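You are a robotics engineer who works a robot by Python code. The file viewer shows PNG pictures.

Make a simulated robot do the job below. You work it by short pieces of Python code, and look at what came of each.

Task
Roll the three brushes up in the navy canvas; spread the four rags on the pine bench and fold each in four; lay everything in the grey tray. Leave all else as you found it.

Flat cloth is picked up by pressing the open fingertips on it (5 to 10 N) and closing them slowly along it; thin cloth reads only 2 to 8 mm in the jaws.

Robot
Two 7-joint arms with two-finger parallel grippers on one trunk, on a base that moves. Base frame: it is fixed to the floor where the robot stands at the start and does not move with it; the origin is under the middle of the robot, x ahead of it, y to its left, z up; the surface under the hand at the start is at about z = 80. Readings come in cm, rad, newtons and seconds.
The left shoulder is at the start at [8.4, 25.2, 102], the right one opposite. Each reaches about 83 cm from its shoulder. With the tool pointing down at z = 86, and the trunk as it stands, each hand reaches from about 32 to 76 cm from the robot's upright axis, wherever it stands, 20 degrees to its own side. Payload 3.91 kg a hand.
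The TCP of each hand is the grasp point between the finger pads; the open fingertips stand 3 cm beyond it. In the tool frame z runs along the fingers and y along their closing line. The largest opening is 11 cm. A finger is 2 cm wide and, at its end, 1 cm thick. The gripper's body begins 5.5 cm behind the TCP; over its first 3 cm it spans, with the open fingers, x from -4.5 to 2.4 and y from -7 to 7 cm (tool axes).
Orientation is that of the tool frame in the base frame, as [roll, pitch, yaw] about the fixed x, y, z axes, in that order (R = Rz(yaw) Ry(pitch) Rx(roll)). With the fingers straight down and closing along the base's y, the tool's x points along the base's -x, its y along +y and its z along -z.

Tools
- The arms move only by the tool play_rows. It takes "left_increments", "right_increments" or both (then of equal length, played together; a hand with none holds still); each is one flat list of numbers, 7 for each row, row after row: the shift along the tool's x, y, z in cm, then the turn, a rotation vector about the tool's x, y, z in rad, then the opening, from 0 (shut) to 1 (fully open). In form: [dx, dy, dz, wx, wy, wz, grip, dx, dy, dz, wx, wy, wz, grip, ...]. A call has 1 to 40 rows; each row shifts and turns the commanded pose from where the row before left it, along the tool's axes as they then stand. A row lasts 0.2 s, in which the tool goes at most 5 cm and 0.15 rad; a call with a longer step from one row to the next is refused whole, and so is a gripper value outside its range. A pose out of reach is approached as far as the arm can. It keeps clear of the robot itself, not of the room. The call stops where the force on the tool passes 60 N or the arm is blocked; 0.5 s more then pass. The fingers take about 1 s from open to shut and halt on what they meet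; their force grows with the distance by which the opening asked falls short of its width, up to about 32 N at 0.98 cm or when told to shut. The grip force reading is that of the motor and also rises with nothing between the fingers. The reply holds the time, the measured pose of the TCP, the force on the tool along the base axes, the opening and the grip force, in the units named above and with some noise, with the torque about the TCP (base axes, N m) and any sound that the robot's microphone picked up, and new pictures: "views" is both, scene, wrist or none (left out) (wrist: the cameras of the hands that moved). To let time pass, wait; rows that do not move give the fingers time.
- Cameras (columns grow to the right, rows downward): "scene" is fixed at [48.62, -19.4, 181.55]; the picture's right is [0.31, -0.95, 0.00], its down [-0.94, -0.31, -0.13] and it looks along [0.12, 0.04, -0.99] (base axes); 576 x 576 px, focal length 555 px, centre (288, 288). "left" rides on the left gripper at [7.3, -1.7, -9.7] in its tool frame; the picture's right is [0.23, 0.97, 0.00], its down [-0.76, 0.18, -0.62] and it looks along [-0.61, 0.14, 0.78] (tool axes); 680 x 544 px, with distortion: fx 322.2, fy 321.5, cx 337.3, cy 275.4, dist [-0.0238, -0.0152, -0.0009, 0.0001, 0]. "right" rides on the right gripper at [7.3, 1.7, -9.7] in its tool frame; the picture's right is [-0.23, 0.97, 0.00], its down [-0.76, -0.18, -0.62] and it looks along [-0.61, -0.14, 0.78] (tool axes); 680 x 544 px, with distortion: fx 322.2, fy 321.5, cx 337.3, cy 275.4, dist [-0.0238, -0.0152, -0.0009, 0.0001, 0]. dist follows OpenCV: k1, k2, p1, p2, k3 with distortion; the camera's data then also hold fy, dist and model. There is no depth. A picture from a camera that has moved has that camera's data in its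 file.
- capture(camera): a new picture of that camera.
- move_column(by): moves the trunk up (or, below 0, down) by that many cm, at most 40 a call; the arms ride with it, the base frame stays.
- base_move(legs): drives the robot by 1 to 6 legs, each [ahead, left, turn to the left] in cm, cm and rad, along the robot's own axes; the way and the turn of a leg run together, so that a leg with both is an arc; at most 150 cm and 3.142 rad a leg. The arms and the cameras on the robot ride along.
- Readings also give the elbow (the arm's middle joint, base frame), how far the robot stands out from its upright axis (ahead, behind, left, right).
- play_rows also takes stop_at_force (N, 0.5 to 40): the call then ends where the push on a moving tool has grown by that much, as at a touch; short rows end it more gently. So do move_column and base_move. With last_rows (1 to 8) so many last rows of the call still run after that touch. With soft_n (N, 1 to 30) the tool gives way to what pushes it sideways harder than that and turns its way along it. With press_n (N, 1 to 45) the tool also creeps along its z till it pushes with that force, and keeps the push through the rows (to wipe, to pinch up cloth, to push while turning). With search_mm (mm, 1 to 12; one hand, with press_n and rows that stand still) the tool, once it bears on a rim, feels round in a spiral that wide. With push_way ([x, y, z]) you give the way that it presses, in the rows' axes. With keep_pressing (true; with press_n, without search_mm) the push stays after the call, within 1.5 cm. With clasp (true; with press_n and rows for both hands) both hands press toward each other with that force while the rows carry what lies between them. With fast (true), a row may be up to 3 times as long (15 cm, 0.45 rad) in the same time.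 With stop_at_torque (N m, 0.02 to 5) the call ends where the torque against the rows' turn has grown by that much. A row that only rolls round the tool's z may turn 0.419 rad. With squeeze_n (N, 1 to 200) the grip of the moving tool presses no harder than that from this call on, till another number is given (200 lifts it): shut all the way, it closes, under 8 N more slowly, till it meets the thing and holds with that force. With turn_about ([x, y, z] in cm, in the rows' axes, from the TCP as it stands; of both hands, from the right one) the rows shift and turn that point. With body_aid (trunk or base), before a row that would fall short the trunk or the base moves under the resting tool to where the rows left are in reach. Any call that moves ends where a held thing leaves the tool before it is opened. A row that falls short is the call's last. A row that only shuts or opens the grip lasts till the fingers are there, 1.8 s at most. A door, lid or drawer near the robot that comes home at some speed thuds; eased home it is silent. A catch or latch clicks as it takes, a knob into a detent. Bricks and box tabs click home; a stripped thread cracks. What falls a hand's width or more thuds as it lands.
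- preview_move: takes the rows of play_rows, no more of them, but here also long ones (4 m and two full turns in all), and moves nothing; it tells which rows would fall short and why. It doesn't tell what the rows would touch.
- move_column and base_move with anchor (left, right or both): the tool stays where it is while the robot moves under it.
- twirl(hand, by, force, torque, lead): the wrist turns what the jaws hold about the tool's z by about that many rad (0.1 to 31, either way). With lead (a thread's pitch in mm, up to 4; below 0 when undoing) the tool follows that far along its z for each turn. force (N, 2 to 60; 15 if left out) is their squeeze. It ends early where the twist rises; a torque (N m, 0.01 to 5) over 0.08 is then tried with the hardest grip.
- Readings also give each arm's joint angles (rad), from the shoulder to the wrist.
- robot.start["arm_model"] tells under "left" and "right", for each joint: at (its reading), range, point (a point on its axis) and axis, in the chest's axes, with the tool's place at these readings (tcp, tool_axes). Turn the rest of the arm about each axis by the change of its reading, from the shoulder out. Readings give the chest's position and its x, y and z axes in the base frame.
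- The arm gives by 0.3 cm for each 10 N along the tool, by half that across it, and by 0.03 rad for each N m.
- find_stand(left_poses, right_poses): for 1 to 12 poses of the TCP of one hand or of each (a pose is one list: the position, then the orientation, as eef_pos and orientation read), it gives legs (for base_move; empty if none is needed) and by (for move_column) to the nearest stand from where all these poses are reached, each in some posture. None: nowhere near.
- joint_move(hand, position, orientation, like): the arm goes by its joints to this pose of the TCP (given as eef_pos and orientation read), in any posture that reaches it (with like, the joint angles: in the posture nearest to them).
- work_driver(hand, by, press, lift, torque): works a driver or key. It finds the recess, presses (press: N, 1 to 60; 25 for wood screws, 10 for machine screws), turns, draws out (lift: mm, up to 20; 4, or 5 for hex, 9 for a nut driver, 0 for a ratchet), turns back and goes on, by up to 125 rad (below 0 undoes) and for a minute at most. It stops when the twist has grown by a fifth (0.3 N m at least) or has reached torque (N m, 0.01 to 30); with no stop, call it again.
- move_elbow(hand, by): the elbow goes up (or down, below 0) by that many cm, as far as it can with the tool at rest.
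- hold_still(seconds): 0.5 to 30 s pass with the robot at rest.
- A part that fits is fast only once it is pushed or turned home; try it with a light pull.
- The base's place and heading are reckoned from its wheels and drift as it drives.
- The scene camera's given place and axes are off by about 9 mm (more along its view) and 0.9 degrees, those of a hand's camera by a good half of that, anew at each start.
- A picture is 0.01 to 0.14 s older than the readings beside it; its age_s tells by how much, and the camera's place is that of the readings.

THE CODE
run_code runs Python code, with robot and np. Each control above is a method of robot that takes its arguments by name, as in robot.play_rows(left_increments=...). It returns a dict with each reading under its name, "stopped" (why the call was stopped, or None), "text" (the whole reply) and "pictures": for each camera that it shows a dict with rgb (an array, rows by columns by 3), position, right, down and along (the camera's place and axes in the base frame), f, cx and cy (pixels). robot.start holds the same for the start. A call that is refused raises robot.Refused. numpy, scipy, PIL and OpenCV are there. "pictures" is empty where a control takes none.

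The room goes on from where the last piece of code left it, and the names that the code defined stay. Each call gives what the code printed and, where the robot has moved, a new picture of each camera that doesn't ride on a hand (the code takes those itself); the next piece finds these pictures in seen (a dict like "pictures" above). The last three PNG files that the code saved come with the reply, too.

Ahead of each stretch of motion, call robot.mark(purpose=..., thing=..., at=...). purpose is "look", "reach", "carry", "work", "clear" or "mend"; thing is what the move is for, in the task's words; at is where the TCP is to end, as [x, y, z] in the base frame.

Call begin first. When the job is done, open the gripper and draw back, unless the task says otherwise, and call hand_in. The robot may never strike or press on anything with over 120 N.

Request:
begin()

```text
The code runs in /workdir/runs/start0.
clock: 0.0
left_eef_pos: [57.19, 5.96, 96.6]
left_orientation: [-3.14, -0.002, 3.14]
left_ft_force: [0.0, 0.0, 0.0]
left_wrist_torque: [0.0, 0.0, 0.0]
left_grip_width: 11.0
left_grip_force: 0.0
left_joint angles: [2.449, 0.271, -1.571, 1.323, -1.33, 1.702, -2.073]
left_elbow: [40.11, 31.21, 110.8]
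right_eef_pos: [44.72, -37.28, 98.66]
right_orientation: [3.14, -0.006, 3.14]
right_ft_force: [0.0, 0.0, 0.0]
right_wrist_torque: [0.0, 0.0, 0.0]
right_grip_width: 11.0
right_grip_force: 0.1
right_joint angles: [0.23, 2.147, 0.539, 1.929, 2.107, -1.478, 0.593]
right_elbow: [17.89, -52.31, 119.1]
trunk travel left (down, up): [-28.0, 23.4]
robot x, y, heading: [0.24, -0.22, 0.003]
stands out: [62.0, 32.0, 38.0, 60.0]
chest position: [6.73, 0.02, 103.11]
chest axes: [[0.8225, 0.0, -0.5687], [0.0, 1.0, 0.0], [0.5687, 0.0, 0.8225]]
at 0 s; pictures: scene
```

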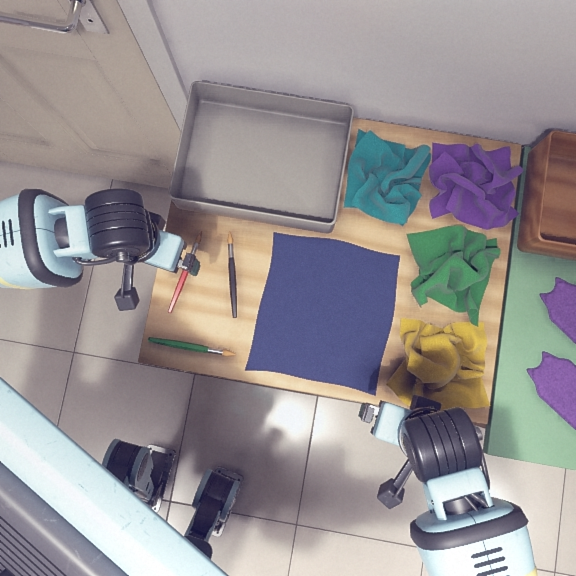

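```python
from PIL import Image
import cv2, json
print(robot.start.keys())
for k,v in robot.start.items():
    if k not in ('pictures','text'): print(k, v)
p=robot.start['pictures']['scene']
print({k:v for k,v in p.items() if k!='rgb'})
Image.fromarray(p['rgb']).resize((1728,1728),Image.LANCZOS).save('scene.png')
for c in ('left','right'):
    r=robot.capture(camera=c)
    q=r['pictures'][c]
    print({k:v for k,v in q.items() if k!='rgb'})
    Image.fromarray(q['rgb']).resize((1360,1088),Image.LANCZOS).save(c+'.png')
```

```text
dict_keys(['stopped', 'text', 'clock', 'left_eef_pos', 'left_orientation', 'left_ft_force', 'left_wrist_torque', 'left_grip_width', 'left_grip_force', 'left_joint angles', 'left_elbow', 'right_eef_pos', 'right_orientation', 'right_ft_force', 'right_wrist_torque', 'right_grip_width', 'right_grip_force', 'right_joint angles', 'right_elbow', 'trunk travel left (down, up)', 'robot x, y, heading', 'stands out', 'chest position', 'chest axes', 'pictures', 'arm_model'])
stopped None
clock 0.0
left_eef_pos [57.19, 5.96, 96.6]
left_orientation [-3.14, -0.002, 3.14]
left_ft_force [0.0, 0.0, 0.0]
left_wrist_torque [0.0, 0.0, 0.0]
left_grip_width 11.0
left_grip_force 0.0
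left_joint angles [2.449, 0.271, -1.571, 1.323, -1.33, 1.702, -2.073]
left_elbow [40.11, 31.21, 110.8]
right_eef_pos [44.72, -37.28, 98.66]
right_orientation [3.14, -0.006, 3.14]
right_ft_force [0.0, 0.0, 0.0]
right_wrist_torque [0.0, 0.0, 0.0]
right_grip_width 11.0
right_grip_force 0.1
right_joint angles [0.23, 2.147, 0.539, 1.929, 2.107, -1.478, 0.593]
right_elbow [17.89, -52.31, 119.1]
trunk travel left (down, up) [-28.0, 23.4]
robot x, y, heading [0.24, -0.22, 0.003]
stands out [62.0, 32.0, 38.0, 60.0]
chest position [6.73, 0.02, 103.11]
chest axes [[0.8225, 0.0, -0.5687], [0.0, 1.0, 0.0], [0.5687, 0.0, 0.8225]]
arm_model {'left': {'at': [2.448, 0.27018, -1.57132, 1.32296, -1.33029, 1.70205, -2.07397], 'range': [[-1.15192, 2.96706], [-0.40143, 2.56563], [-2.56563, 2.56563], [0.03491, 2.51327], [-2.86234, 2.86234], [-2.00713, 2.00713], [-3.00197, 3.00197]], 'point': [[2.0, 18.2, 0.0], [2.0, 25.2, 0.0], [8.15, 27.86, 7.4], [23.02, 31.19, 25.28], [27.8, 24.13, 31.02], [34.42, 5.98, 38.97], [37.54, 5.97, 34.44]], 'axis': [[0.0, -1.0, 0.0], [-0.769, 0.0, 0.6393], [-0.6161, -0.2668, -0.7411], [0.7689, 0.0006, -0.6394], [-0.3169, 0.8689, -0.3803], [0.7225, 0.4809, 0.4968], [-0.5677, 0.0026, 0.8232]], 'slides': [False, False, False, False, False, False, False], 'tcp': [45.21, 5.93, 23.32], 'tool_axes': [[-0.8232, 0.0014, -0.5677], [0.0026, 1.0, -0.0013], [0.5677, -0.0026, -0.8232]]}, 'right': {'at': [0.23038, 2.14641, 0.53878, 1.92772, 2.10696, -1.47899, 0.59324], 'range': [[-1.15192, 2.96706], [-0.40143, 2.56563], [-2.56563, 2.56563], [0.03491, 2.51327], [-2.86234, 2.86234], [-2.00713, 2.00713], [-3.00197, 3.00197]], 'point': [[2.0, -18.2, 0.0], [2.0, -25.2, 0.0], [0.76, -33.57, 5.29], [0.08, -52.28, 19.48], [7.72, -48.89, 25.46], [23.06, -37.3, 33.63], [26.16, -37.3, 29.09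]], 'axis': [[0.0, -1.0, 0.0], [-0.9736, 0.0, -0.2283], [-0.1243, -0.8388, 0.53], [-0.6639, 0.4673, 0.5839], [0.7344, 0.5548, 0.391], [0.4605, -0.8305, 0.3134], [0.5638, 0.0011, -0.8259]], 'slides': [False, False, False, False, False, False, False], 'tcp': [33.77, -37.28, 17.94], 'tool_axes': [[-0.8259, 0.0024, -0.5638], [0.0014, 1.0, 0.0022], [0.5638, 0.0011, -0.8259]]}}
{'position': array([ 48.62, -19.4 , 181.55]), 'right': array([ 0.3142, -0.9494,  0.    ]), 'down': array([-0.9415, -0.3116, -0.1282]), 'along': array([ 0.1217,  0.0403, -0.9917]), 'f': 554.9, 'cx': 288.0, 'cy': 288.0, 'age_s': 0.04}
{'position': array([ 49.96,   4.33, 106.23]), 'right': array([-0.2258,  0.9742, -0.0017]), 'down': array([0.762 , 0.1777, 0.6229]), 'along': array([ 0.607 ,  0.1393, -0.7823]), 'f': 322.2, 'cx': 337.3, 'cy': 275.4, 'fy': 321.5, 'dist': array([-0.0238, -0.0152, -0.0009,  0.0001,  0.    ]), 'model': 'radial', 'age_s': 0.029}
{'position': array([ 37.54, -35.6 , 108.41]), 'right': array([2.296e-01, 9.733e-01, 7.000e-04]), 'down': array([ 0.7641, -0.1806,  0.6192]), 'along': array([ 0.6029, -0.1417, -0.7852]), 'f': 322.2, 'cx': 337.3, 'cy': 275.4, 'fy': 321.5, 'dist': array([-0.0238, -0.0152, -0.0009,  0.0001,  0.    ]), 'model': 'radial', 'age_s': 0.031}
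at 0 s; pictures: scene.png, left.png, right.png
```

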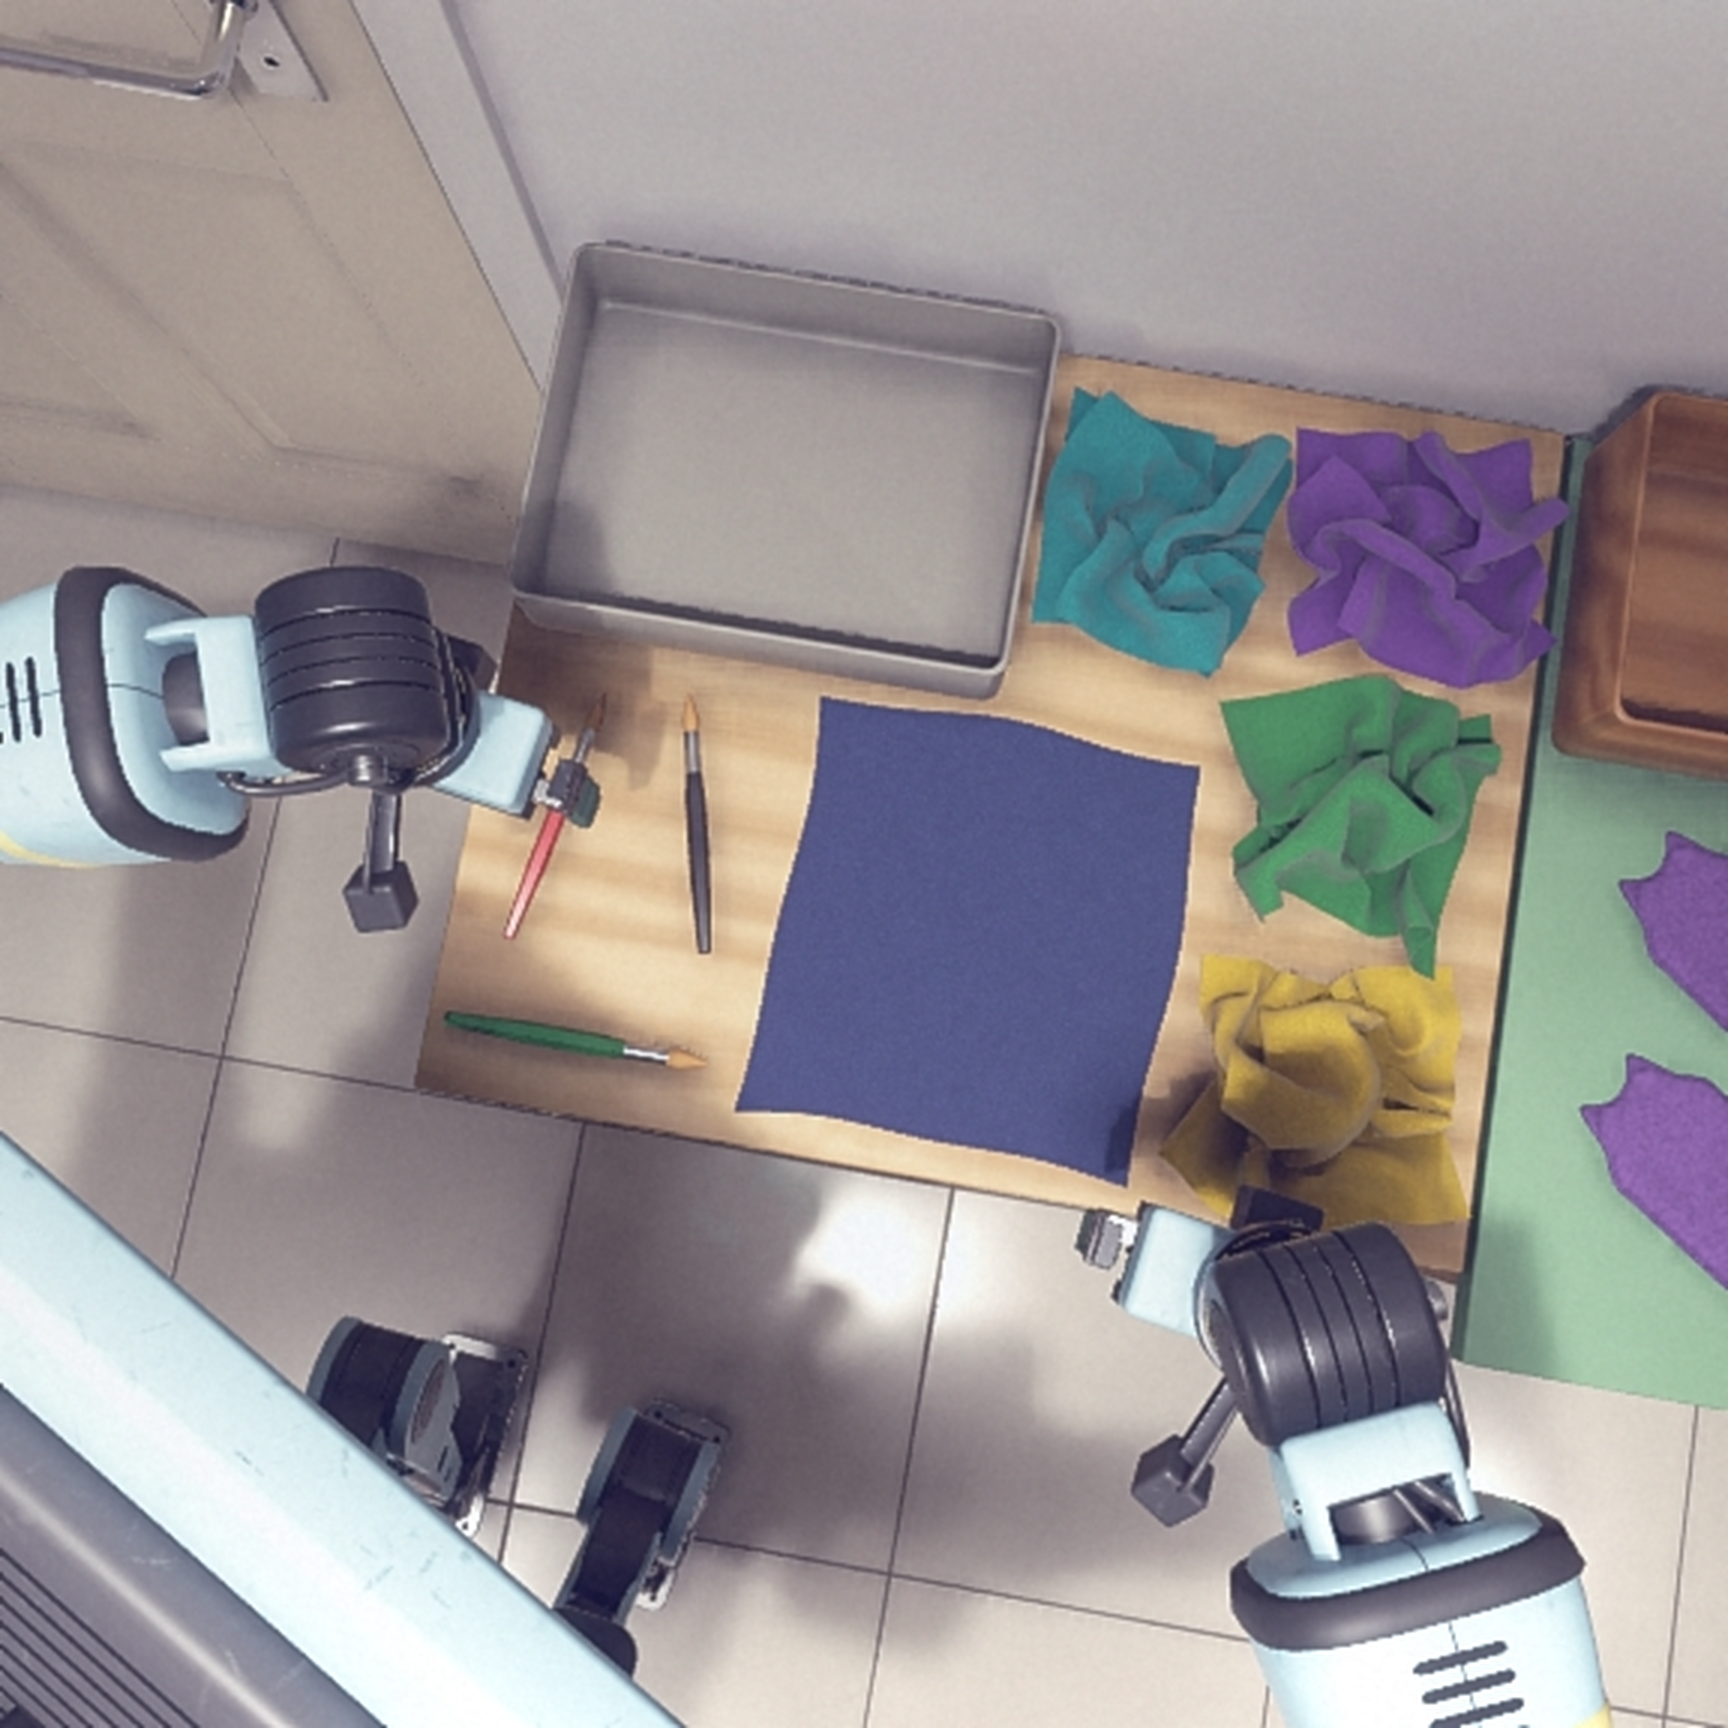

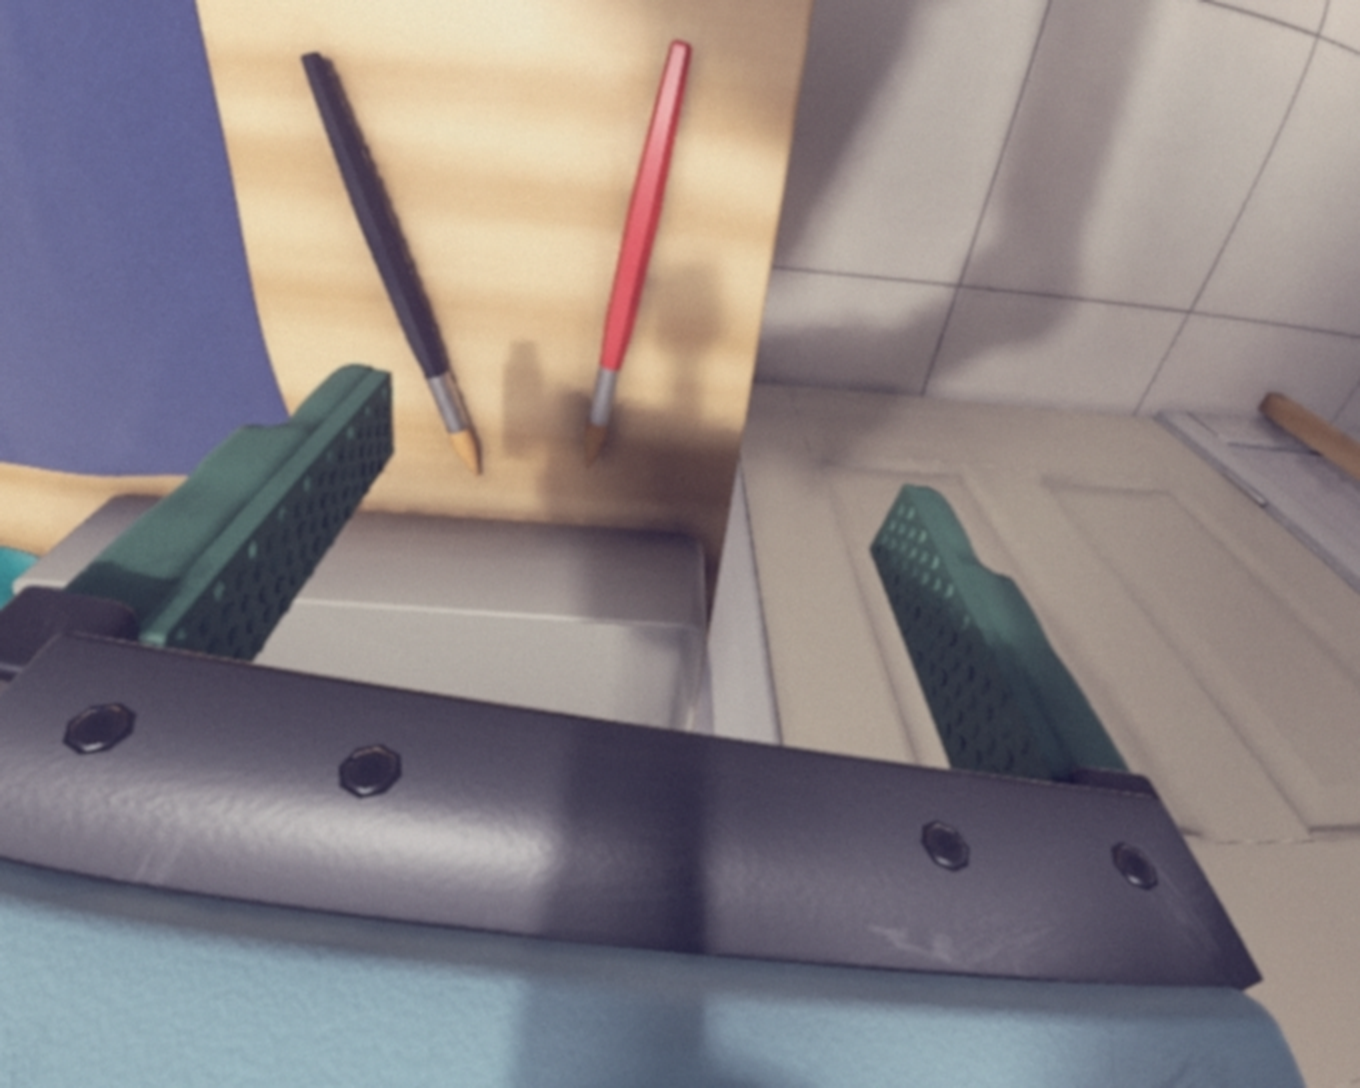

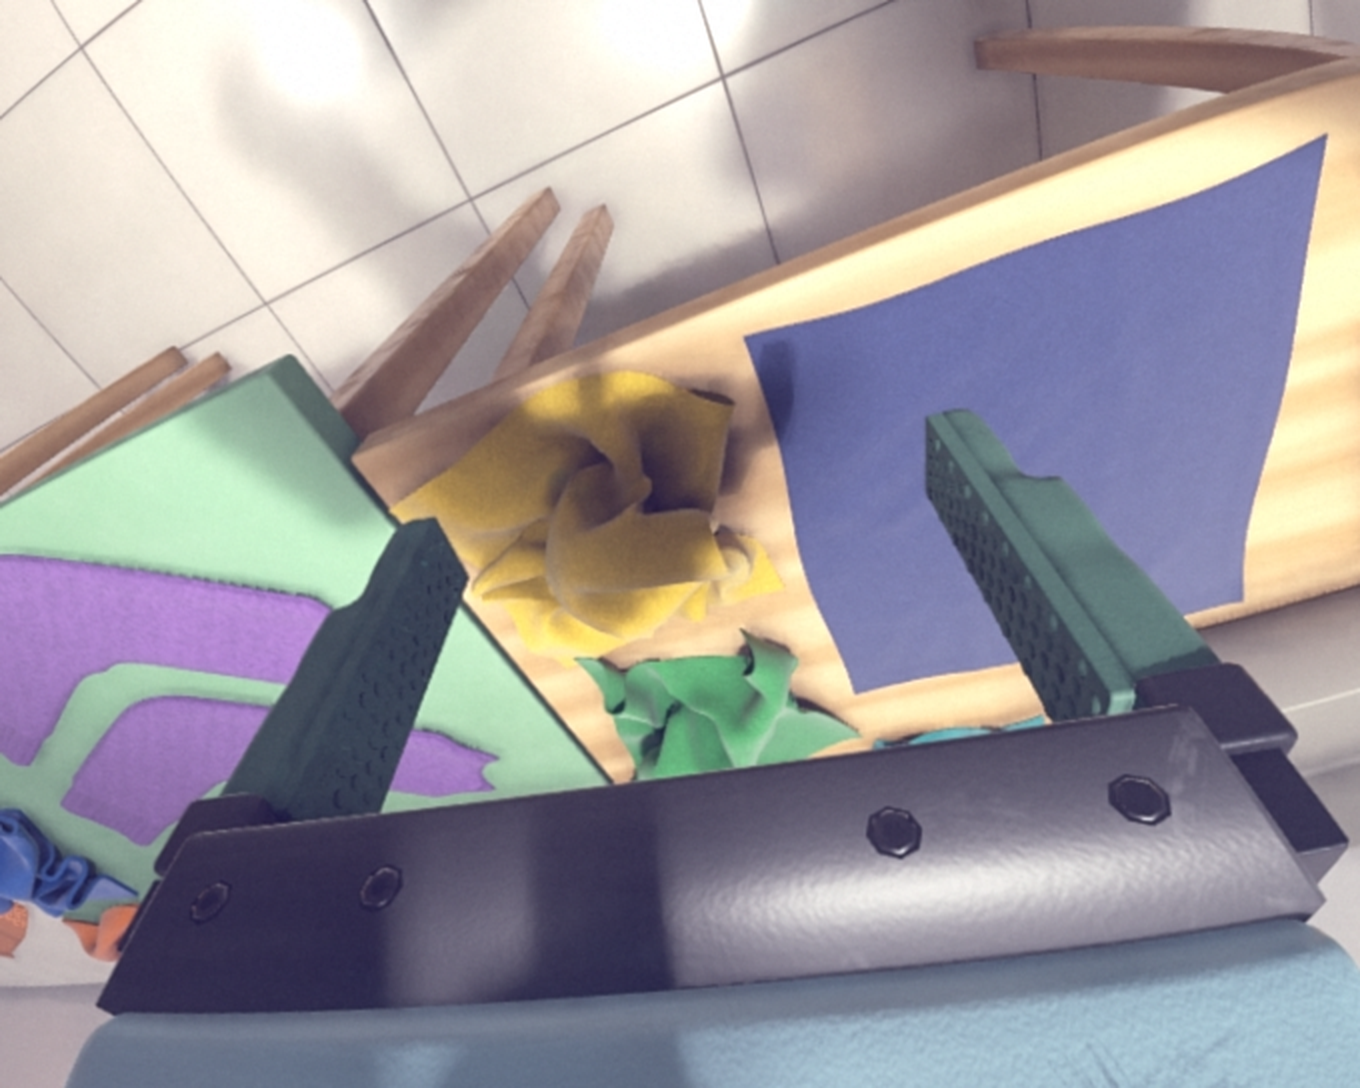

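```python
from scipy.spatial.transform import Rotation as Rot, Slerp
from PIL import ImageDraw
np.set_printoptions(precision=2,suppress=True,linewidth=150)
def ray(p,u,v):
    f=p['f']; fy=p.get('fy',f)
    if 'dist' in p:
        K=np.array([[f,0,p['cx']],[0,fy,p['cy']],[0,0,1.]])
        x,y=cv2.undistortPoints(np.array([[[u,v]]],float),K,np.array(p['dist'],float))[0,0]
    else: x,y=(u-p['cx'])/f,(v-p['cy'])/fy
    d=np.array(p['along'])+x*np.array(p['right'])+y*np.array(p['down'])
    return np.array(p['position'],float),d/np.linalg.norm(d)
def bp(p,u,v,z):
    o,d=ray(p,u,v); return o+d*(z-o[2])/d[2]
def proj(p,P):
    P=np.asarray(P,float); D=P-np.array(p['position'])
    zc=D@np.array(p['along']); x=D@np.array(p['right'])/zc; y=D@np.array(p['down'])/zc
    if 'dist' in p:
        k1,k2,p1,p2,k3=p['dist']; r2=x*x+y*y; s=1+k1*r2+k2*r2**2+k3*r2**3
        bad=(r2>3.0)|(zc<=0)
        x,y=x*s+2*p1*x*y+p2*(r2+2*x*x), y*s+p1*(r2+2*y*y)+2*p2*x*y
        x=np.where(bad,-99,x)
    return np.stack([p['cx']+p['f']*x,p['cy']+p.get('fy',p['f'])*y],-1)
def tri(obs):
    A=np.zeros((3,3));b=np.zeros(3);L=[]
    for p,u,v in obs:
        o,d=ray(p,u,v);M=np.eye(3)-np.outer(d,d);A+=M;b+=M@o;L.append((o,M))
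    X=np.linalg.solve(A,b); return X,[round(float(np.linalg.norm(M@(X-o))),2) for o,M in L]
def top(p,z=80,xr=(30,95),yr=(-65,25),s=16,name='top.png',grid=5,marks=()):
    xs=xr[1]-(np.arange(int((xr[1]-xr[0])*s))+.5)/s; ys=yr[1]-(np.arange(int((yr[1]-yr[0])*s))+.5)/s
    X,Y=np.meshgrid(xs,ys,indexing='ij'); uv=proj(p,np.stack([X,Y,np.full_like(X,z)],-1)).astype('float32')
    im=cv2.remap(p['rgb'],uv[...,0],uv[...,1],cv2.INTER_CUBIC)
    I=Image.fromarray(im); d=ImageDraw.Draw(I,'RGBA')
    if grid:
        for x in range(int(np.ceil(xr[0]/grid))*grid,int(xr[1])+1,grid):
            d.line([(0,(xr[1]-x)*s),(I.size[0],(xr[1]-x)*s)],fill=(255,255,255,70)); d.text((2,(xr[1]-x)*s),str(x),fill=(255,0,0,255),font_size=16)
        for y in range(int(np.ceil(yr[0]/grid))*grid,int(yr[1])+1,grid):
            d.line([((yr[1]-y)*s,0),((yr[1]-y)*s,I.size[1])],fill=(255,255,255,70)); d.text(((yr[1]-y)*s,2),str(y),fill=(255,0,0,255),font_size=16)
    for m in marks:
        u,v=(yr[1]-m[1])*s,(xr[1]-m[0])*s; d.ellipse([u-4,v-4,u+4,v+4],outline=(255,0,0,255),width=2)
    if name: I.save(name)
    return im
S0=robot.start['pictures']['scene']
L0=robot.capture(camera='left')['pictures']['left']; R0=robot.capture(camera='right')['pictures']['right']
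top(S0,name='top.png')
top(L0,name='topL.png'); top(R0,name='topR.png')
print('blk handle',tri([(S0,704/3-.33,951/3-.33),(L0,311/2-.25,55/2-.25)]))
print('blk tip',tri([(S0,690/3-.33,693/3-.33),(L0,479/2-.25,474/2-.25)]))
print('red handle',tri([(S0,509/3-.33,937/3-.33),(L0,681/2-.25,43/2-.25)]))
for nm,a,b in [('nr',(1127,1186),(745,336)),('nl',(735,1110),(1327,134)),('fr',(1199,767),(857,693)),('fl',(821,698),(1243,600))]:
    print(nm,tri([(S0,a[0]/3-.33,a[1]/3-.33),(R0,b[0]/2-.25,b[1]/2-.25)]),bp(S0,a[0]/3-.33,a[1]/3-.33,80),bp(R0,b[0]/2-.25,b[1]/2-.25,80))
```

```text
blk handle (array([52.81, -7.58, 79.67]), [0.16, 0.16])
blk tip (array([68.08, -1.34, 79.52]), [0.11, 0.11])
red handle (array([49.9 ,  4.43, 78.24]), [0.15, 0.15])
nr (array([ 47.39, -35.4 ,  82.74]), [0.5, 0.5]) [ 47.58 -36.31  80.  ] [ 48.17 -34.89  80.  ]
nl (array([ 44.47, -12.61,  81.9 ]), [0.07, 0.07]) [ 44.46 -12.51  80.  ] [ 44.89 -10.93  80.  ]
fr (array([ 72.91, -32.23,  81.27]), [0.62, 0.62]) [ 73.4 -33.   80. ] [ 74.24 -31.48  80.  ]
fl (array([69.6 , -9.27, 81.58]), [0.36, 0.36]) [70.18 -9.37 80.  ] [71.21 -7.47 80.  ]
at 0 s; pictures: top.png, topL.png, topR.png
```

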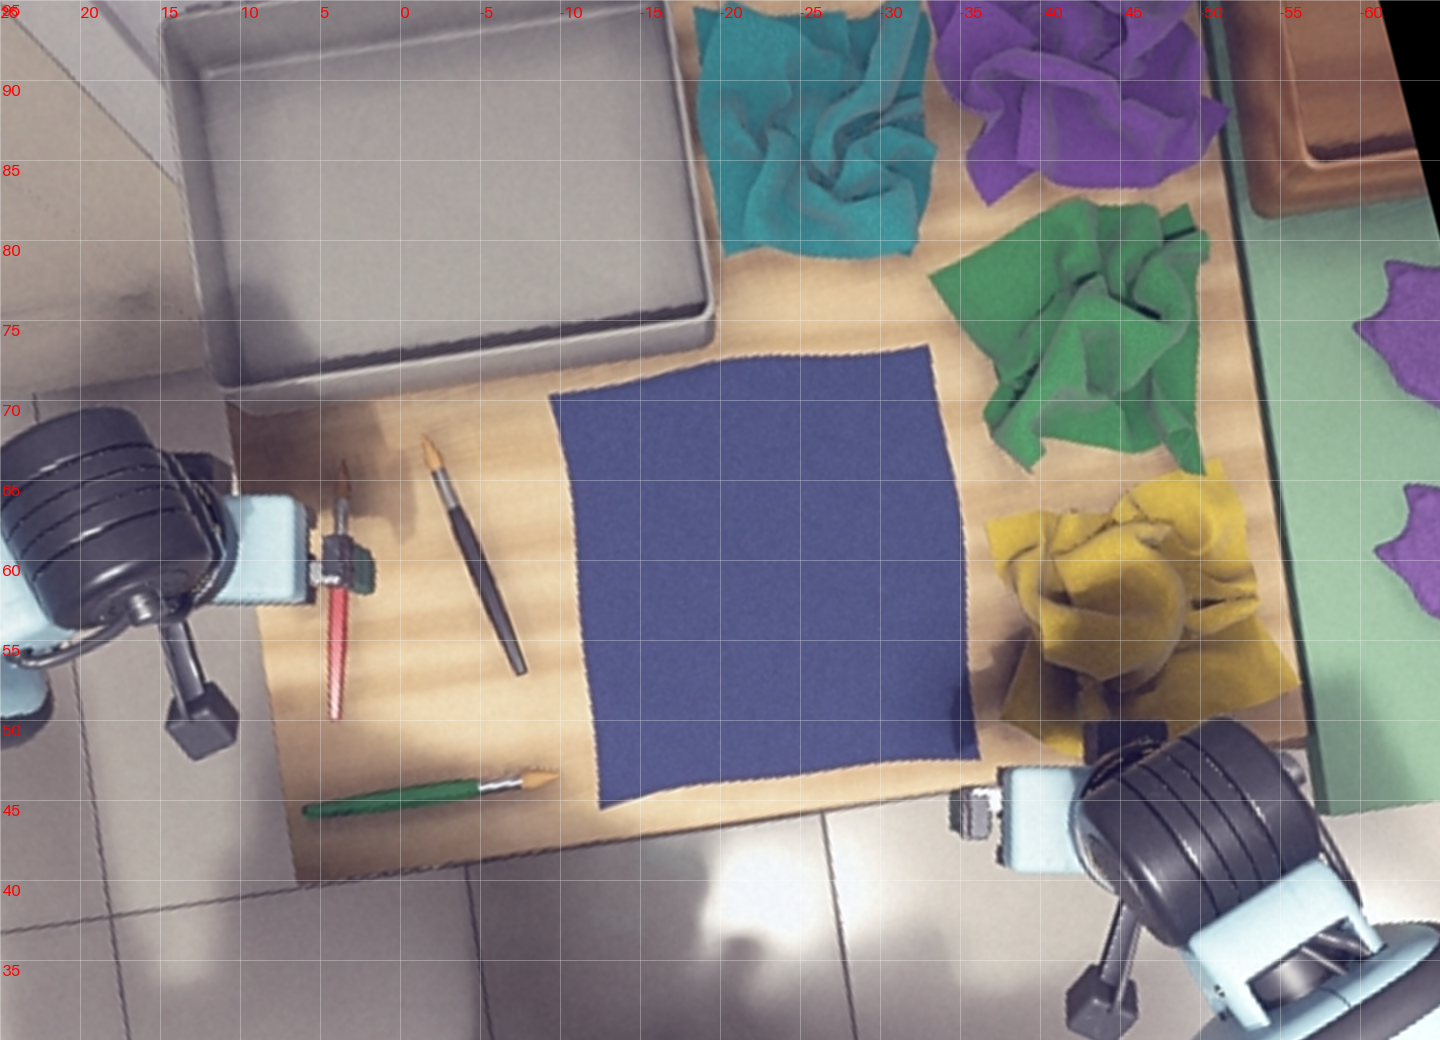

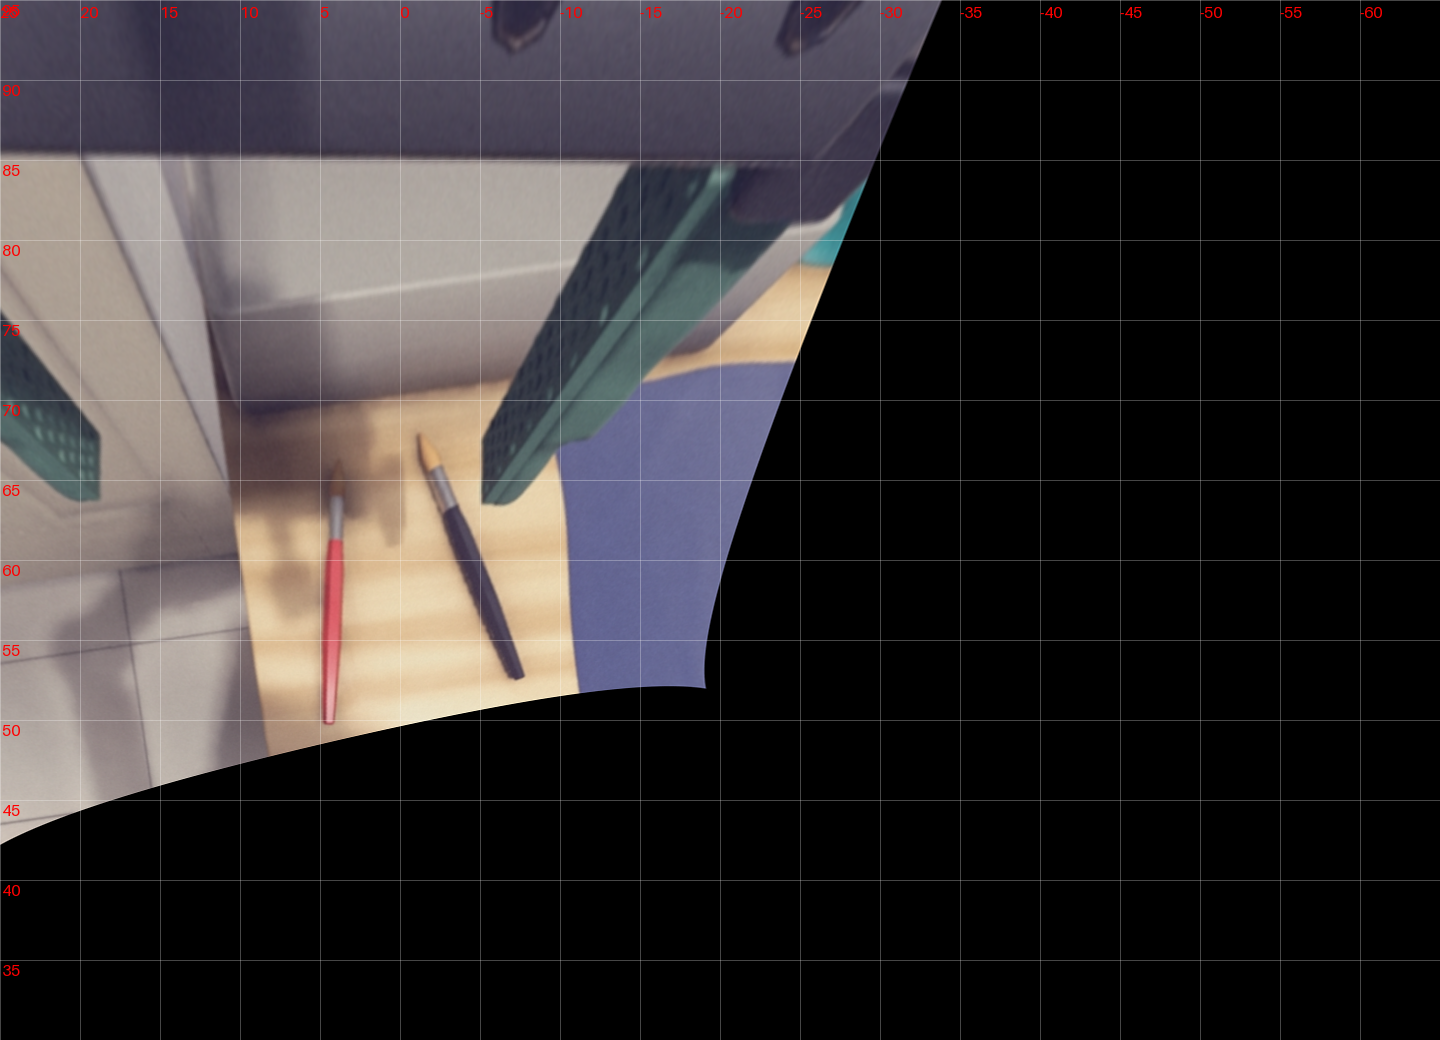

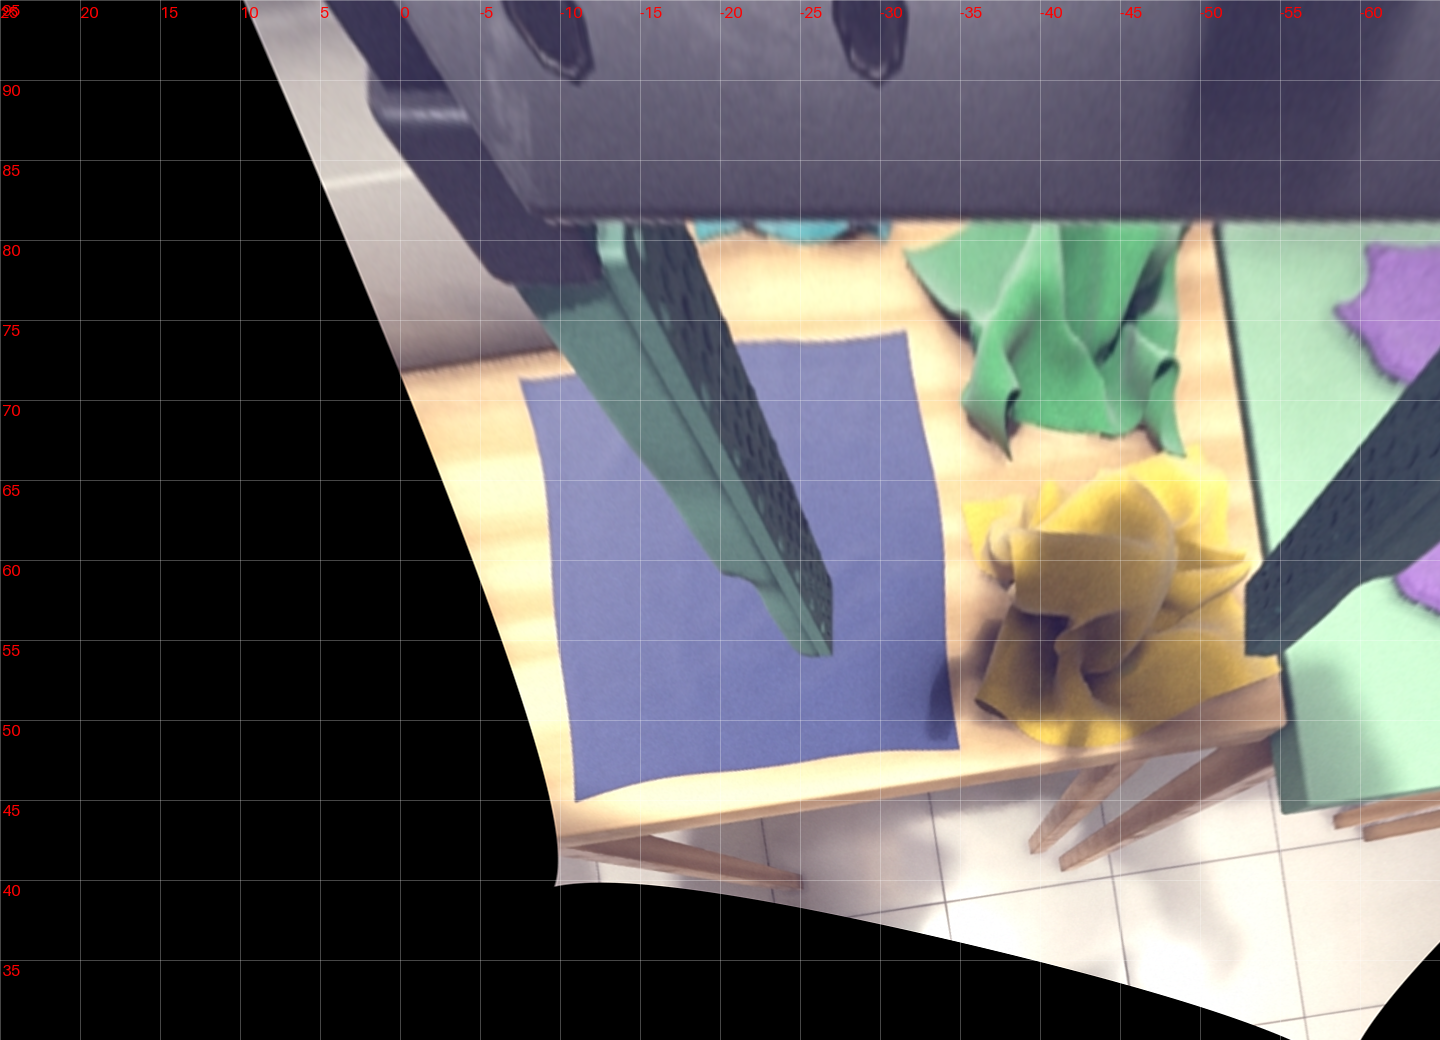

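```python
def s3(u,v,z,p=None): return bp(p or S0,u/3-.33,v/3-.33,z)
FL=s3(415,1086,80); FR=s3(1462,1273,80); BR=s3(1565,435,80); BM=s3(1062,353,80)
print(FL,FR,BR,BM, np.degrees(np.arctan2(*(FR-FL)[:2][::-1])), np.degrees(np.arctan2(*(BR-FR)[:2][::-1])))
print('wheels',s3(520,1350,5),s3(470,1530,5),s3(720,1420,5),s3(660,1600,5))
print('camL',proj(S0,L0['position'])*3,'camR',proj(S0,R0['position'])*3)
print('tray rim FL',tri([(S0,514/3,588/3),(L0,700/2,628/2)]),'rim FR',tri([(S0,1003/3,672/3),(L0,15/2,583/2)]))
for z in (85,86,87):
    print(z,[s3(*a,z) for a in [(510,592),(1003,675),(1062,314),(580,241)]])
print('floor',[s3(*a,80.3) for a in [(598,300),(1045,375)]])
top(S0,xr=(36,104),yr=(-62,20),s=18,name='top.png')
def Rdown(yaw=0,tx=0,ty=0):
    # yaw about base z from the default down pose; then turns about the tool's own x and y
    return Rot.from_euler('z',yaw)*Rot.from_euler('y',np.pi)*Rot.from_rotvec([tx,0,0])*Rot.from_rotvec([0,ty,0])
def pose(p,R): return [float(a) for a in p]+[float(a) for a in R.as_euler('xyz')]
print(pose([0,0,0],Rdown()))
print(robot.find_stand(left_poses=[pose([46,-15,83],Rdown(-1.43)),pose([82,-3,86],Rdown(0.14)),pose([45,0,83],Rdown(-1.43))],right_poses=[pose([48,-33,83],Rdown(1.71)),pose([88,-42,83],Rdown(0.14))]))
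```

```text
[39.74  6.33 80.  ] [ 48.98 -56.77  80.  ] [101.27 -48.9   80.  ] [ 96.44 -16.86  80.  ] -81.66793179130426 8.567242250299893
wheels [11.27  5.69  5.  ] [-7.07  4.48  5.  ] [ 11.15 -16.14   5.  ] [ -7.41 -16.09   5.  ]
camL [378.56 885.96] camR [1144.84 1450.66]
tray rim FL (array([69.48,  9.64, 86.1 ]), [0.34, 0.34]) rim FR (array([ 73.67, -19.67,  86.31]), [0.05, 0.05])
85 [array([69.42,  9.83, 85.  ]), array([ 73.84, -19.68,  85.  ]), array([ 96.48, -16.24,  85.  ]), array([91.68, 13.3 , 85.  ])]
86 [array([69.2 ,  9.53, 86.  ]), array([ 73.58, -19.68,  86.  ]), array([ 95.98, -16.27,  86.  ]), array([91.23, 12.96, 86.  ])]
87 [array([68.99,  9.22, 87.  ]), array([ 73.32, -19.68,  87.  ]), array([ 95.48, -16.3 ,  87.  ]), array([90.78, 12.63, 87.  ])]
floor [array([90.36, 12.46, 80.3 ]), array([ 94.56, -16.28,  80.3 ])]
[0.0, 0.0, 0.0, 3.141592653589793, 2.220446049250313e-16, 3.141592653589793]
{'stopped': None, 'text': 'legs: [[30.0, -30.0, 0.0], [0.0, 0.0, 0.262]]\nby: 20.0', 'legs': [[30.0, -30.0, 0.0], [0.0, 0.0, 0.262]], 'by': 20.0, 'pictures': {}}
at 0 s; pictures: scene, top.png
```

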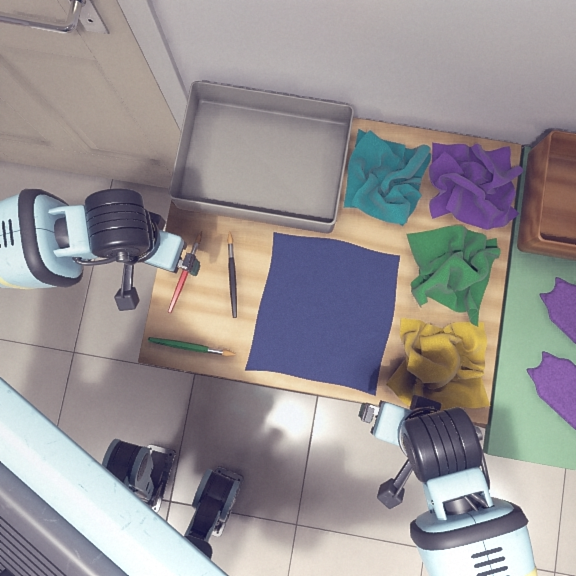

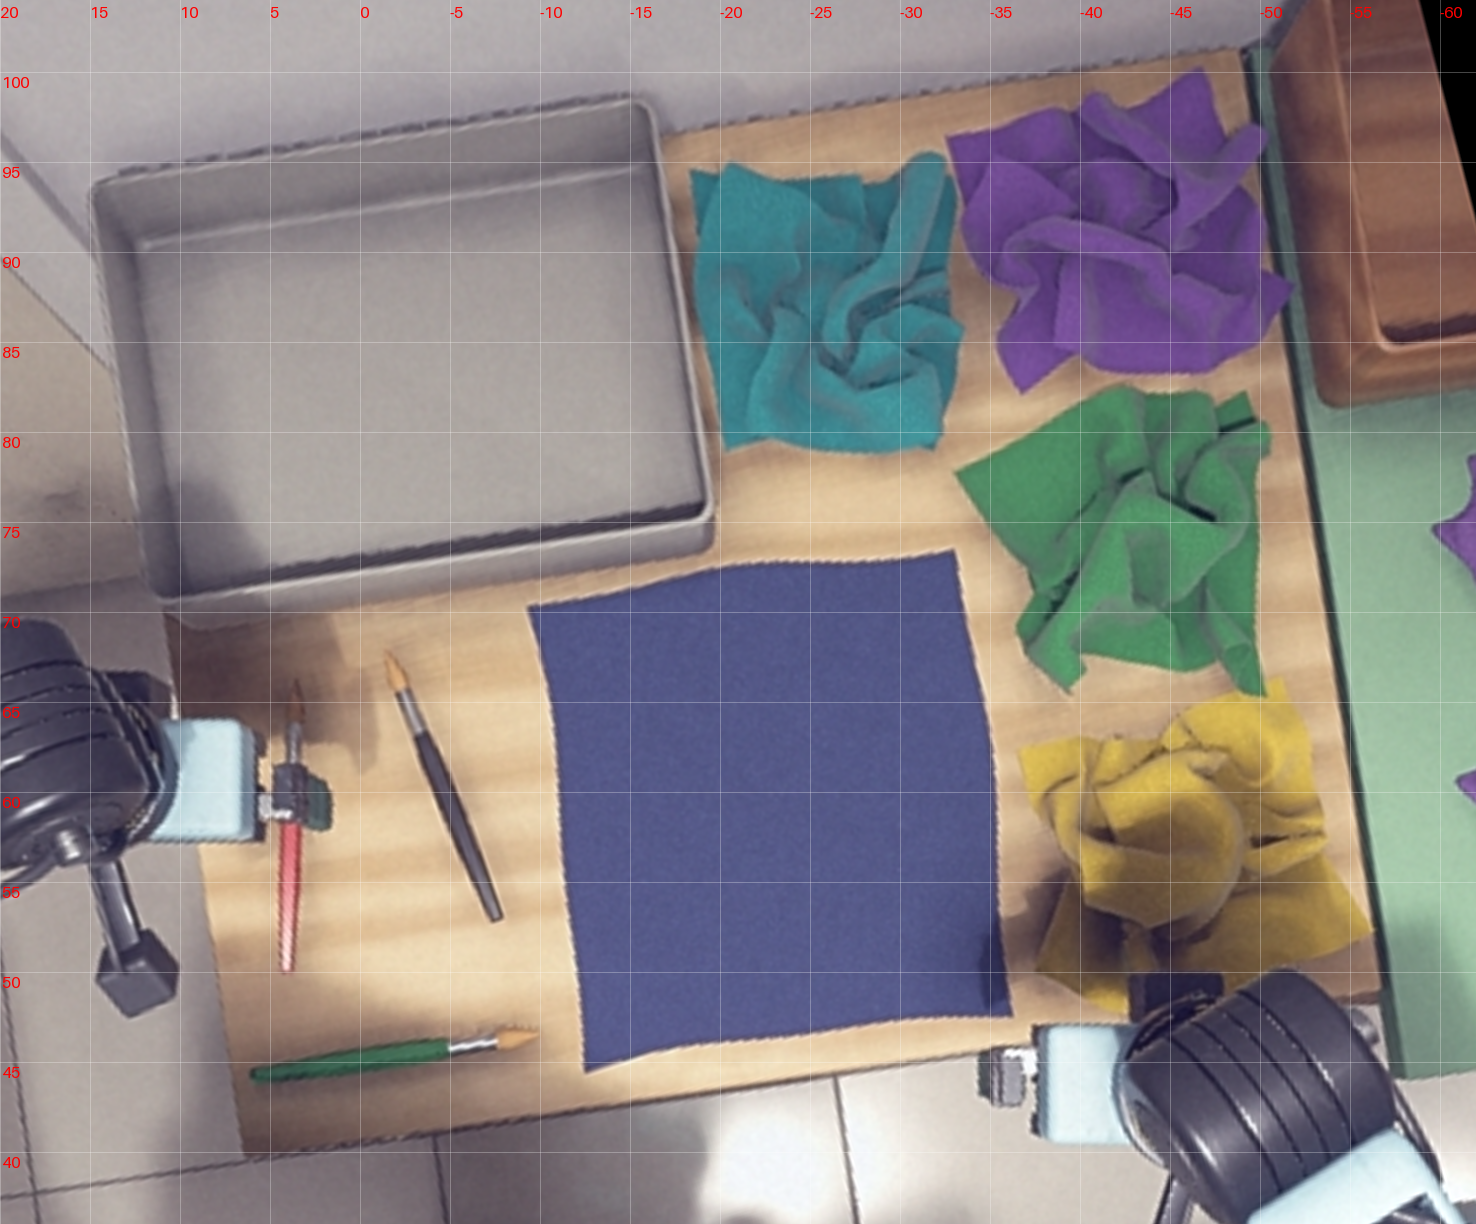

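```python
PHI=0.1455; ORG=np.array([39.74,6.33,0.])
def W(u,v,z): 
    c,s=np.cos(PHI),np.sin(PHI); return np.array([ORG[0]+c*u-s*v,ORG[1]+s*u+c*v,z])
def B(p):
    c,s=np.cos(PHI),np.sin(PHI); d=np.asarray(p,float)-ORG; return np.array([c*d[0]+s*d[1],-s*d[0]+c*d[1],p[2]])
def RB(yaw=0,lu=0,lv=0):
    # degrees. yaw in the bench frame; lu: wrist leans toward +u; lv: wrist leans toward +v
    return Rot.from_euler('z',PHI)*Rot.from_rotvec(np.radians([-lv,lu,0]))*Rot.from_euler('z',np.radians(yaw))*Rot.from_euler('y',np.pi)
ST=dict(robot.start); G={'left':1.0,'right':1.0}
def upd(r):
    for k,v in r.items():
        if k not in('pictures',): ST[k]=v
    return r
def cur(h): return np.array(ST[h+'_eef_pos'],float),Rot.from_euler('xyz',ST[h+'_orientation'])
def tip(h):
    p,R=cur(h); return B(p+R.apply([0,0,3]))
def T(u,v,z,R,g=None,**k):
    # waypoint given by the fingertip midpoint in the bench frame
    return dict(p=W(u,v,z)-R.apply([0,0,3]),R=R,g=g,**k)
def torows(p,R,path):
    out=[]
    for q,Q,g in path:
        out+=[float(a) for a in R.inv().apply(q-p)]+[float(a) for a in (R.inv()*Q).as_rotvec()]+[float(np.clip(g,0,1))]
        p,R=q,Q
    return out
def plan(wps,v=4.0,w=0.14,smooth=1,ease=True,start=None):
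    hs=list(wps); n=max(len(x) for x in wps.values())
    c={h:(start[h] if start else (*cur(h),G[h])) for h in hs}; paths={h:[c[h]] for h in hs}
    for i in range(n):
        tg={};m=1
        for h in hs:
            a=wps[h][i] if i<len(wps[h]) and wps[h][i] else {}
            p=a.get('p',c[h][0]);R=a.get('R',c[h][1]);g=a.get('g'); g=c[h][2] if g is None else g
            tg[h]=(p,R,g)
            m=max(m,a.get('n',1),int(np.ceil(np.linalg.norm(p-c[h][0])/a.get('v',v)-1e-6)),int(np.ceil((c[h][1].inv()*R).magnitude()/a.get('w',w)-1e-6)))
        for h in hs:
            rv=(c[h][1].inv()*tg[h][1]).as_rotvec()
            for k in range(1,m+1):
                t=k/m; paths[h].append((c[h][0]+t*(tg[h][0]-c[h][0]),c[h][1]*Rot.from_rotvec(t*rv),c[h][2]+t*(tg[h][2]-c[h][2])))
            c[h]=tg[h]
    for _ in range(smooth):
        for h in hs:
            P=paths[h]; P=[P[0]]+P+[P[-1]] if ease else P
            Q=[P[0]]
            for a,b,d in zip(P[:-2],P[1:-1],P[2:]):
                rv=0.25*((b[1].inv()*a[1]).as_rotvec()+(b[1].inv()*d[1]).as_rotvec())
                Q.append((0.25*a[0]+0.5*b[0]+0.25*d[0],b[1]*Rot.from_rotvec(rv),b[2]))
            paths[h]=Q+[P[-1]]
    return {h:paths[h][1:] for h in hs}
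def show(r=None):
    for h in('left','right'):
        print(h[0].upper(),'tip',tip(h),'F',ST[h+'_ft_force'],'w',ST[h+'_grip_width'],'gf',ST[h+'_grip_force'],'q',np.array(ST[h+'_joint angles']),'elb',B(np.array(ST[h+'_elbow'])).round(0))
    if r is not None:
        print('t',r.get('clock'),'stopped',r['stopped'])
        for l in r['text'].split('\n'):
            if not l.startswith(('clock','left_','right_','trunk','robot x','stands out','chest')): print('  >',l)
def prev(wps,**k):
    P=plan(wps,**k); N=len(next(iter(P.values()))); step=int(np.ceil(N/40))
    idx=list(range(N-1,-1,-step))[::-1]
    return robot.preview_move(**{h+'_increments':torows(*cur(h),[P[h][i] for i in idx]) for h in P})['text']
def go(left=None,right=None,v=4.0,w=0.14,smooth=1,ease=True,quiet=False,**kw):
    wps={h:x for h,x in(('left',left),('right',right)) if x}
    P=plan(wps,v,w,smooth,ease); N=len(next(iter(P.values())))
    st={h:cur(h) for h in P}; nch=int(np.ceil(N/40)); L=int(np.ceil(N/nch))
    for a in range(0,N,L):
        args={h+'_increments':torows(*st[h],P[h][a:a+L]) for h in P}
        r=upd(robot.play_rows(**args,**kw))
        for h in P:
            G[h]=P[h][min(a+L,N)-1][2]; st[h]=cur(h)
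        if r['stopped']: break
    if not quiet: show(r)
    return r
# preview for a candidate stand (poses mapped into today's robot frame)
def mapped(wp,su,sv):
    o=W(su,sv,0); Rz=Rot.from_euler('z',-PHI+ST['robot x, y, heading'][2]); o0=np.array(ST['robot x, y, heading'][:2]+[0])
    return dict(wp,p=Rz.apply(wp['p']-o)+o0,R=Rz*wp['R'])
for su,sv in [(-36,-29)]:
    Lw=[T(15,0,88,RB(-8)),T(15,-5,80,RB(-8)),T(8,-31,88,RB(90)),T(8,-31,80,RB(90)),T(3,-24,80,RB(90)),T(6,-24,80,RB(90,-40)),T(10,-24,81,RB(90,45))]
    Rw=[T(3,-45,90,RB(90)),T(3,-39,80,RB(90)),T(6,-39,80,RB(90,-40)),T(10,-39,81,RB(90,45))]
    print(prev({'left':[mapped(a,su,sv) for a in Lw]}))
    print(prev({'right':[mapped(a,su,sv) for a in Rw]}))
for nm,a,z in [('red h',(509,937),80.6),('red t',(604,692),80.6),('blk h',(704,951),80.6),('blk t',(690,693),80.6),('grn h',(446,1018),80.6),('grn t',(706,1064),80.6),('c nl',(735,1110),80.2),('c nr',(1127,1186),80.2),('c fr',(1199,767),80.2),('c fl',(821,698),80.2)]:
    print(nm,B(s3(*a,z)))
```

```text
every row is in reach
right hand would fall short: row 19, 20, 26, 27, 28, 29, 30, 31, 32 (row 19: joint 2 at its end (1 is at the shoulder); short by 0.3 cm and 0.14 rad; another posture of the arm reaches the last pose; with body_aid the robot looks for a place from which the rows are in reach)
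red h [ 9.81 -3.93 80.6 ]
red t [25.75 -6.68 80.6 ]
blk h [ 11.03 -15.76  80.6 ]
blk t [ 26.61 -11.94  80.6 ]
grn h [ 4.34 -1.16 80.6 ]
grn t [  4.35 -17.15  80.6 ]
c nl [  1.94 -19.34  80.2 ]
c nr [  1.58 -43.29  80.2 ]
c fr [ 27.56 -43.77  80.2 ]
c fl [ 27.8  -19.96  80.2 ]
at 0 s; pictures: scene
```

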